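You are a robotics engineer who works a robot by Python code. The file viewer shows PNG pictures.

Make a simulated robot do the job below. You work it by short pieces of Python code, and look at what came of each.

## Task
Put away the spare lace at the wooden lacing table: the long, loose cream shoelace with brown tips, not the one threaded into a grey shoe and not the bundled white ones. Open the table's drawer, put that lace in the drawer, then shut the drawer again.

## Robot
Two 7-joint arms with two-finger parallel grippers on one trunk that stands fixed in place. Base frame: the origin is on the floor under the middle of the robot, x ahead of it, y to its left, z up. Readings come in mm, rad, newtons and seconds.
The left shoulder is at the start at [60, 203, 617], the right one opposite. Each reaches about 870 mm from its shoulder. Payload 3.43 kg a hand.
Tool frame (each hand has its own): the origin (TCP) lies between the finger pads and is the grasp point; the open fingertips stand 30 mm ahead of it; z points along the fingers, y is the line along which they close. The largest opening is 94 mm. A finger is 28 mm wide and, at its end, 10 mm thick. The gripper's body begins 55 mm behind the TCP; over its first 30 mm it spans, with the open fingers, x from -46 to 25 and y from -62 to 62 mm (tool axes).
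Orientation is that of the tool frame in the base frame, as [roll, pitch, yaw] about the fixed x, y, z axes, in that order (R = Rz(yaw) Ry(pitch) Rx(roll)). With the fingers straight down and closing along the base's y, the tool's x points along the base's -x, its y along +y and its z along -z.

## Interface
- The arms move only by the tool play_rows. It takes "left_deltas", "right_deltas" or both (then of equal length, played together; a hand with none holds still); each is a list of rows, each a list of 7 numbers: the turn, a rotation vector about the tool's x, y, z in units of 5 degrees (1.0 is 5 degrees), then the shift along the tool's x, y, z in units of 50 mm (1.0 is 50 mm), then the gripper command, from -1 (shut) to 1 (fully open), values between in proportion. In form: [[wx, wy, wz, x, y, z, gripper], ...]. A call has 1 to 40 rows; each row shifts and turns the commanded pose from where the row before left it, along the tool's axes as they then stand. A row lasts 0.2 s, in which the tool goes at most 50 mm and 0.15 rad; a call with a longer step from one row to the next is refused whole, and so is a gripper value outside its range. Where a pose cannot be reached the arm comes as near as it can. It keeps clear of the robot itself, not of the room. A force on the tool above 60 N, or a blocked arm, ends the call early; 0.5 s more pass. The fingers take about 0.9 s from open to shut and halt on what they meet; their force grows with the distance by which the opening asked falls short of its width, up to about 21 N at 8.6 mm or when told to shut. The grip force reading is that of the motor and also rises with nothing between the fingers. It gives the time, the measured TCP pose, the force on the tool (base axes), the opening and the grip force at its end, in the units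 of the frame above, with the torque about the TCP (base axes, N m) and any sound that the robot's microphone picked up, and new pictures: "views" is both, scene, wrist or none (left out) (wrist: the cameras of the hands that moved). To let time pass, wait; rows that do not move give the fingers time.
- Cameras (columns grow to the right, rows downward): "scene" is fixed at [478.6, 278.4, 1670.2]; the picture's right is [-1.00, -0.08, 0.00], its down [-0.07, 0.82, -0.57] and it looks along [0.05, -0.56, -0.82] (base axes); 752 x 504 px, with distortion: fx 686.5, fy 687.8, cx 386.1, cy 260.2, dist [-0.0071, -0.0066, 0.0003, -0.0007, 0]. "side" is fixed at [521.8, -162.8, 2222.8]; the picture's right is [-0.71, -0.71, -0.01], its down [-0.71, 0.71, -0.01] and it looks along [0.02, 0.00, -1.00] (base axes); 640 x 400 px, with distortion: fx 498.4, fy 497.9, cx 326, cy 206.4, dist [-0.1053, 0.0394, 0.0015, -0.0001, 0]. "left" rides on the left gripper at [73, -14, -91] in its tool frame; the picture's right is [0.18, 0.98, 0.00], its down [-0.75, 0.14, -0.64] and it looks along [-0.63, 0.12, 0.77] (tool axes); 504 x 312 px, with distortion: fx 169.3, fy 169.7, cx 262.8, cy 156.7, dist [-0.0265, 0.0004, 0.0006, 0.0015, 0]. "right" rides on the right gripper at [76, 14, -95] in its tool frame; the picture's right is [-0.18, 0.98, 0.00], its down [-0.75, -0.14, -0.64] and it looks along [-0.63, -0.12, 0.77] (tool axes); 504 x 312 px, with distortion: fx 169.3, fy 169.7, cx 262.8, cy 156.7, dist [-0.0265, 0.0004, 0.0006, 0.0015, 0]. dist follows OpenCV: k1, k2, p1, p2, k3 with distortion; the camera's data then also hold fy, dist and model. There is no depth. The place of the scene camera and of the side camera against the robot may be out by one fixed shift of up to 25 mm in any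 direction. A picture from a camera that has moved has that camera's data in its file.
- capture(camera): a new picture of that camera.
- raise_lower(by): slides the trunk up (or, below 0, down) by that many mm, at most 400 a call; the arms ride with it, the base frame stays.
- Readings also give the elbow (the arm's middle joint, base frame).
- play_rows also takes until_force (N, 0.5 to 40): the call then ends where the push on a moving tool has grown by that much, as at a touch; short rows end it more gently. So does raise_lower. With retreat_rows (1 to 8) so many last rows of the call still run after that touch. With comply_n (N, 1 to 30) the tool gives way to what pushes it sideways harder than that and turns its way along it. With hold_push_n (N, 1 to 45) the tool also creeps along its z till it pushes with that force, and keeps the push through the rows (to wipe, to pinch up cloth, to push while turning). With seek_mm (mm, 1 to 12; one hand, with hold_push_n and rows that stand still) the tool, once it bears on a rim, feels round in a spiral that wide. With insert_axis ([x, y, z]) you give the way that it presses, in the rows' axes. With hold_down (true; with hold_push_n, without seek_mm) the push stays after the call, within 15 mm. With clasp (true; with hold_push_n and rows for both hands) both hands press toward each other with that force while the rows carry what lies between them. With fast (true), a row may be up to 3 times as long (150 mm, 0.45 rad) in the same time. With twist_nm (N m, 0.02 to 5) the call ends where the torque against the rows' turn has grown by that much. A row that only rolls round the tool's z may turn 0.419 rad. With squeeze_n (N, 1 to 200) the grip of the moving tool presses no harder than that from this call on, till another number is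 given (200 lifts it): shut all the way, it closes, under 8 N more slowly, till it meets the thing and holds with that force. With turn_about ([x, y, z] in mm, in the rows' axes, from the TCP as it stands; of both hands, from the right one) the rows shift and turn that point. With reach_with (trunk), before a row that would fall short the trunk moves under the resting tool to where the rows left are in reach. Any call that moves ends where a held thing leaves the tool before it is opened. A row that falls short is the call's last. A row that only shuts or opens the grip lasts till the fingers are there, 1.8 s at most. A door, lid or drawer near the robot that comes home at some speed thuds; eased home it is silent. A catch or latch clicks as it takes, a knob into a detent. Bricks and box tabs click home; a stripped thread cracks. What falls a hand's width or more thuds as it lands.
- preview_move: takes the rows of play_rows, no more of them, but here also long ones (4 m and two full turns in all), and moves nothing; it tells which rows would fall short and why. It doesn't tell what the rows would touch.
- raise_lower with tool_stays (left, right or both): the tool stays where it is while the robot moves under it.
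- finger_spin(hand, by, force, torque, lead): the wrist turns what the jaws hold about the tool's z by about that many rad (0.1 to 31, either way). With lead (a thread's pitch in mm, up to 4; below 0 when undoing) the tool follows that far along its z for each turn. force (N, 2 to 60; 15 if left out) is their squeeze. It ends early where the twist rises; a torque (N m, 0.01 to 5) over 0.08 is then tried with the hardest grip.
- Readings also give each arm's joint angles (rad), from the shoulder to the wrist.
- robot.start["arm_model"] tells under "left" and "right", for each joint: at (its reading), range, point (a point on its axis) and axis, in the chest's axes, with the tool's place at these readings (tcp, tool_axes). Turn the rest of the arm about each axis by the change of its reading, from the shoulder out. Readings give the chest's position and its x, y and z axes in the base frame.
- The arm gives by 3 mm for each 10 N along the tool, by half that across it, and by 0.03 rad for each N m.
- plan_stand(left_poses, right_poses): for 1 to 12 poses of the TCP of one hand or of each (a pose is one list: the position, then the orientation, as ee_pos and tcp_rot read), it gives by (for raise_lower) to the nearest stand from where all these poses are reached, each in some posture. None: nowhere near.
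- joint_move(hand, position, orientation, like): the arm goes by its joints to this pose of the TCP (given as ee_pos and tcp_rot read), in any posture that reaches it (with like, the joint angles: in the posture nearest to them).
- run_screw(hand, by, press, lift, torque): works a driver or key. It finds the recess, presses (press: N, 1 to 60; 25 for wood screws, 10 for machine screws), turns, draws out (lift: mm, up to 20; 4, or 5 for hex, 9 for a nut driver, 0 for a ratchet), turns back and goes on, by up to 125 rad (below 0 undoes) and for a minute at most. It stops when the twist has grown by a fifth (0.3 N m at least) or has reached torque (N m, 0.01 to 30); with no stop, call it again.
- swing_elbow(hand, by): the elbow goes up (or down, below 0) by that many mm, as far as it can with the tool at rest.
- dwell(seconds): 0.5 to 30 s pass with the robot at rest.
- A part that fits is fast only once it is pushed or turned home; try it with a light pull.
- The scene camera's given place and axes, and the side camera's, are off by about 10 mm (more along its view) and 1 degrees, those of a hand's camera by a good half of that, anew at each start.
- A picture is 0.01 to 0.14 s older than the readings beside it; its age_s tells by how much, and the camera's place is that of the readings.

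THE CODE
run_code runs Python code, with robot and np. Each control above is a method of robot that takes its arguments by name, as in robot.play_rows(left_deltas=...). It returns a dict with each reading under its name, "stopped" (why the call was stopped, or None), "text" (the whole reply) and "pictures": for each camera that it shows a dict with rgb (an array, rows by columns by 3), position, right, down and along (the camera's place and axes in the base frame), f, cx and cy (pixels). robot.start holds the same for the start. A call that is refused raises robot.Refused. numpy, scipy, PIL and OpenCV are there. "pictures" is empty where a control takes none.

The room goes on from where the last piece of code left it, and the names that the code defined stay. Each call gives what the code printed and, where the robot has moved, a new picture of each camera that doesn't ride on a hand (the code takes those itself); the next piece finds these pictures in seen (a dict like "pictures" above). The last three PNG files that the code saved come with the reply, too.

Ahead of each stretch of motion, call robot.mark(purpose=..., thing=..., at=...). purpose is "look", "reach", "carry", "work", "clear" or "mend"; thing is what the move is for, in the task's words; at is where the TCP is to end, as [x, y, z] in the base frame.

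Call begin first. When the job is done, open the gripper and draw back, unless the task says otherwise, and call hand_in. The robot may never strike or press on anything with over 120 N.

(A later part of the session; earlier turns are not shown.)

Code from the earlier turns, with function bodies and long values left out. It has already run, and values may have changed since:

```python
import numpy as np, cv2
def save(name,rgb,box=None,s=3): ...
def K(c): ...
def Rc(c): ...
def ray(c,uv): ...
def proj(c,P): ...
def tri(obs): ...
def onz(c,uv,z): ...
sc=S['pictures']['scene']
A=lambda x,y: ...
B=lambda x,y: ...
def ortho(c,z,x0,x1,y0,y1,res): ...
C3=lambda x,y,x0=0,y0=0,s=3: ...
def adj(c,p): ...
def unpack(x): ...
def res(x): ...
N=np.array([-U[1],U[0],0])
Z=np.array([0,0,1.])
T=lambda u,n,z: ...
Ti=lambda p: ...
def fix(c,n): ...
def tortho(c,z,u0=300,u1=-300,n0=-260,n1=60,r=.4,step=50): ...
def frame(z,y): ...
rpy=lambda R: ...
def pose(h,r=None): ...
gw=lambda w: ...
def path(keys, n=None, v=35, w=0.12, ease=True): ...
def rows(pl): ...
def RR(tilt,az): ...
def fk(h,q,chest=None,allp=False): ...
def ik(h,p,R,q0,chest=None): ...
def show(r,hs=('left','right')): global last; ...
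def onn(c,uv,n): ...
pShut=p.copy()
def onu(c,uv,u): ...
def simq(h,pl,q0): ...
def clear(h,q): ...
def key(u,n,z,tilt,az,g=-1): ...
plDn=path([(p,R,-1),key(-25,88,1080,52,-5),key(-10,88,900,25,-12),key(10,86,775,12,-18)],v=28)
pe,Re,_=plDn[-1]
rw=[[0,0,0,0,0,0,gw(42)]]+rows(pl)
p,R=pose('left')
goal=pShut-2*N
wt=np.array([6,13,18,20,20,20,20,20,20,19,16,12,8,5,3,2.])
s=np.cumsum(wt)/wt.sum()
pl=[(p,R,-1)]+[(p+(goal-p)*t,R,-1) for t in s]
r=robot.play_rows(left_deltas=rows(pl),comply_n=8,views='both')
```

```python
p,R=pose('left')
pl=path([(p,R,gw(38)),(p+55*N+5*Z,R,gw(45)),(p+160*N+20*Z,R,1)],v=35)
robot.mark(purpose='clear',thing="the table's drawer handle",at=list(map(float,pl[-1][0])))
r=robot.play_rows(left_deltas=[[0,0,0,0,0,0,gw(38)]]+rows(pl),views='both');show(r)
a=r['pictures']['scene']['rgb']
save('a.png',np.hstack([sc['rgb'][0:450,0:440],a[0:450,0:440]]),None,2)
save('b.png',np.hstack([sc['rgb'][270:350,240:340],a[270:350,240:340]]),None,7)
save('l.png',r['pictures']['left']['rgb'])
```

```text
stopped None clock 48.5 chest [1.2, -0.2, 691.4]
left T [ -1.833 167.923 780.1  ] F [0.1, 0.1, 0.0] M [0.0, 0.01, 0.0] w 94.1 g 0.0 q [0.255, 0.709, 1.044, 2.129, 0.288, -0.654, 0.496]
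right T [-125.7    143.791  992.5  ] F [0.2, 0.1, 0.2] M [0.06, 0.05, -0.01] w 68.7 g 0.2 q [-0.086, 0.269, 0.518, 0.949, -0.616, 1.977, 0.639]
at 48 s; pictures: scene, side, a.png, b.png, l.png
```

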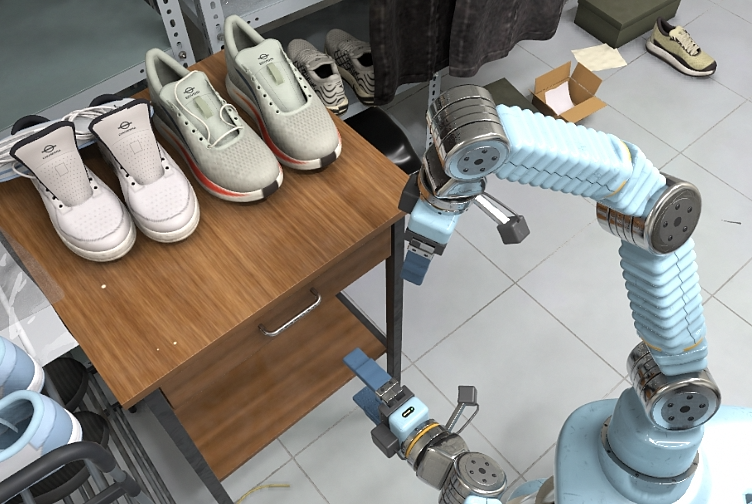

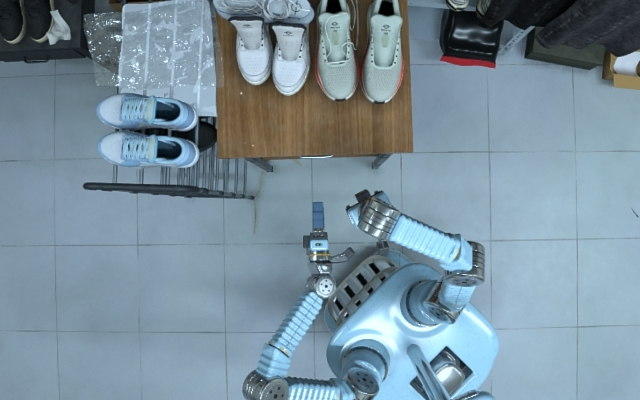

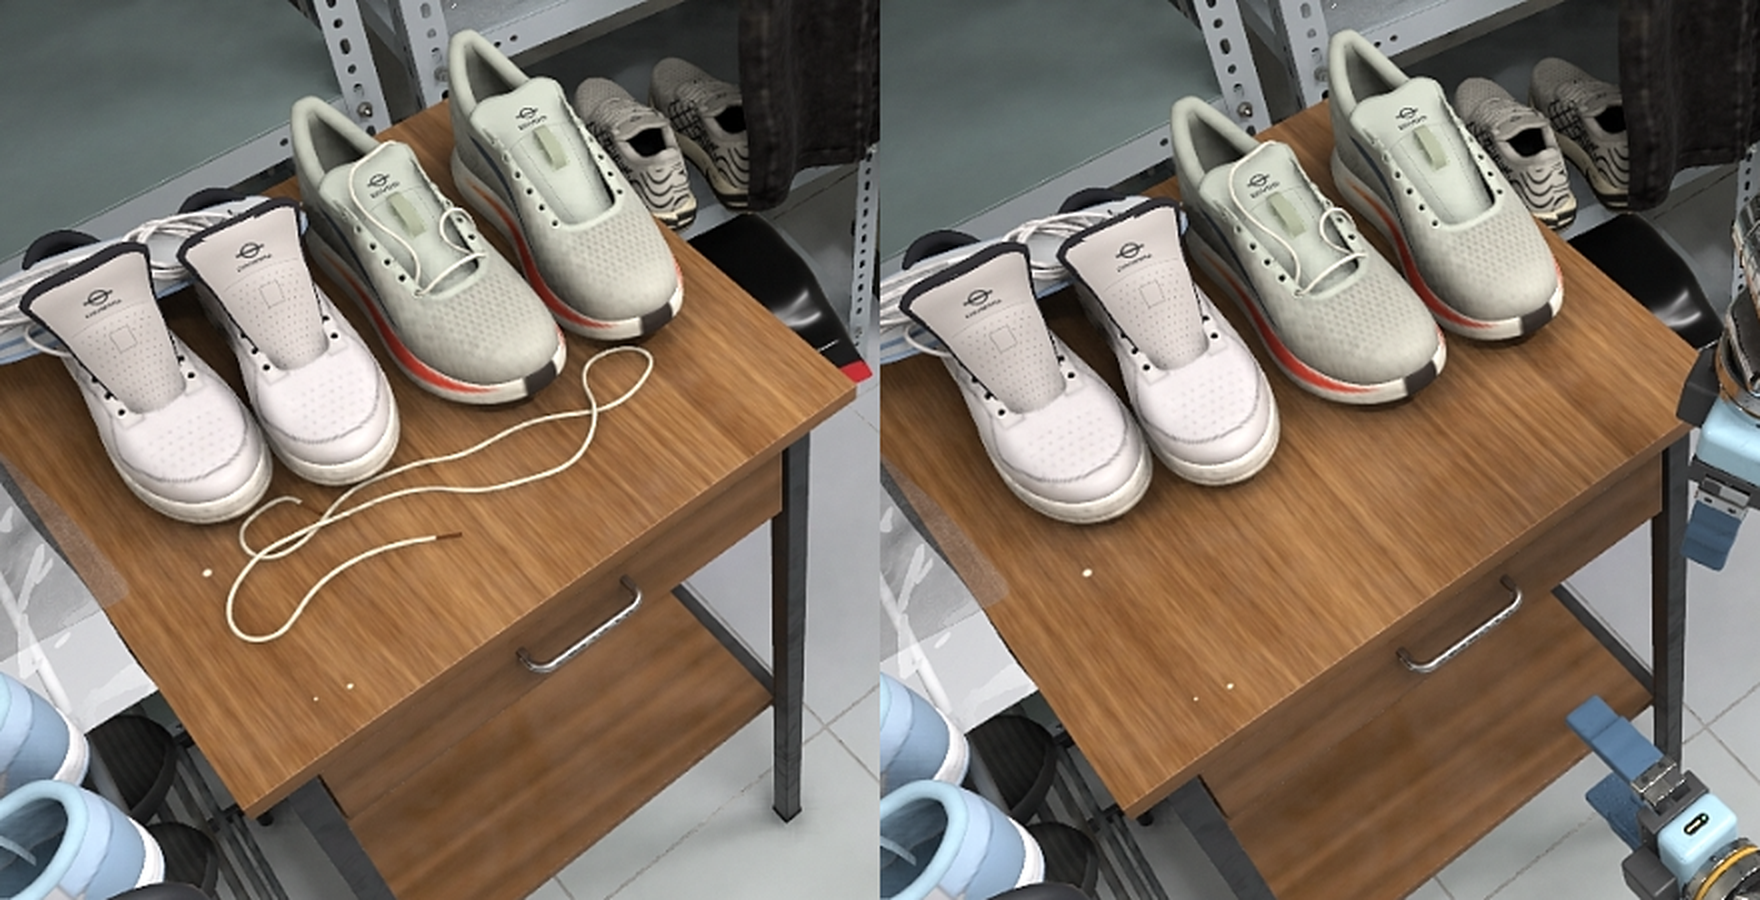

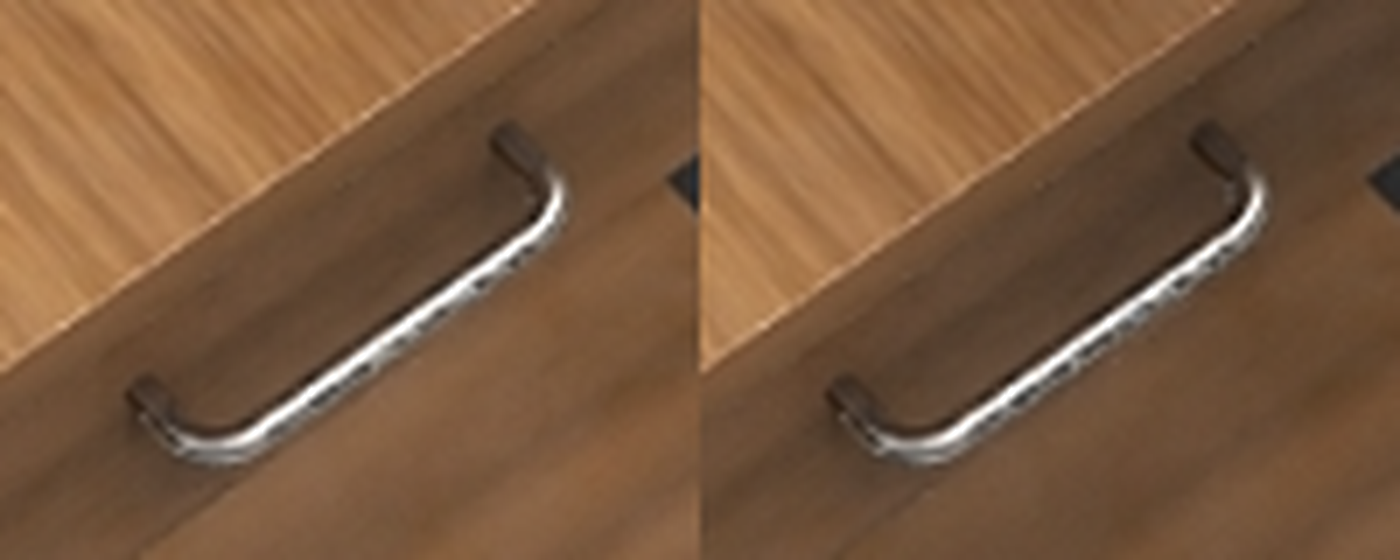

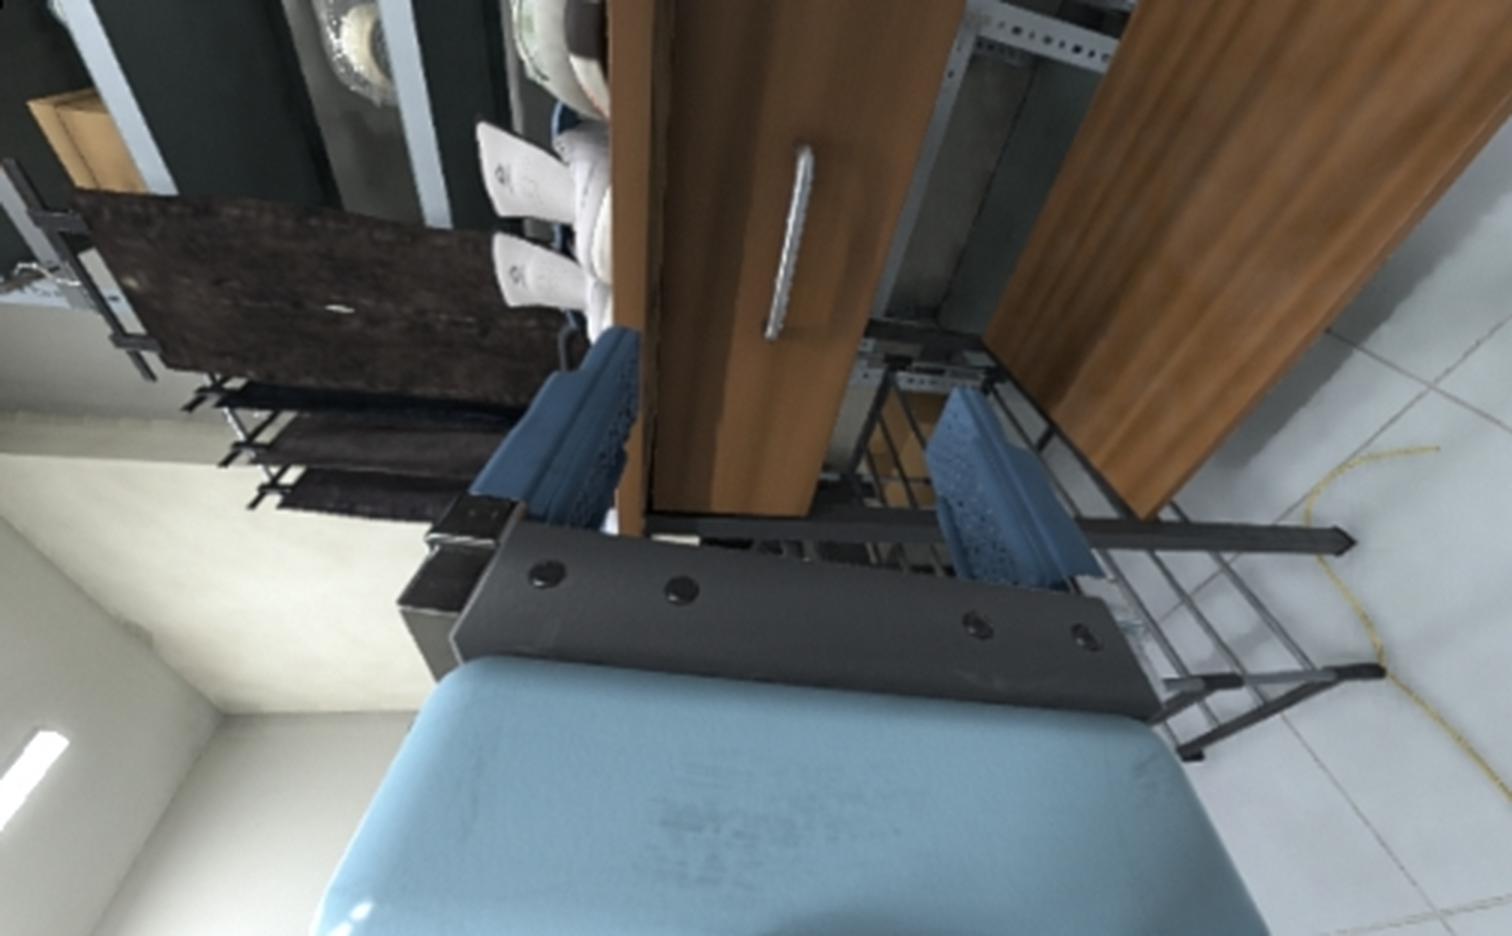

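Request:
hand_in()

```text
Handed in.
```

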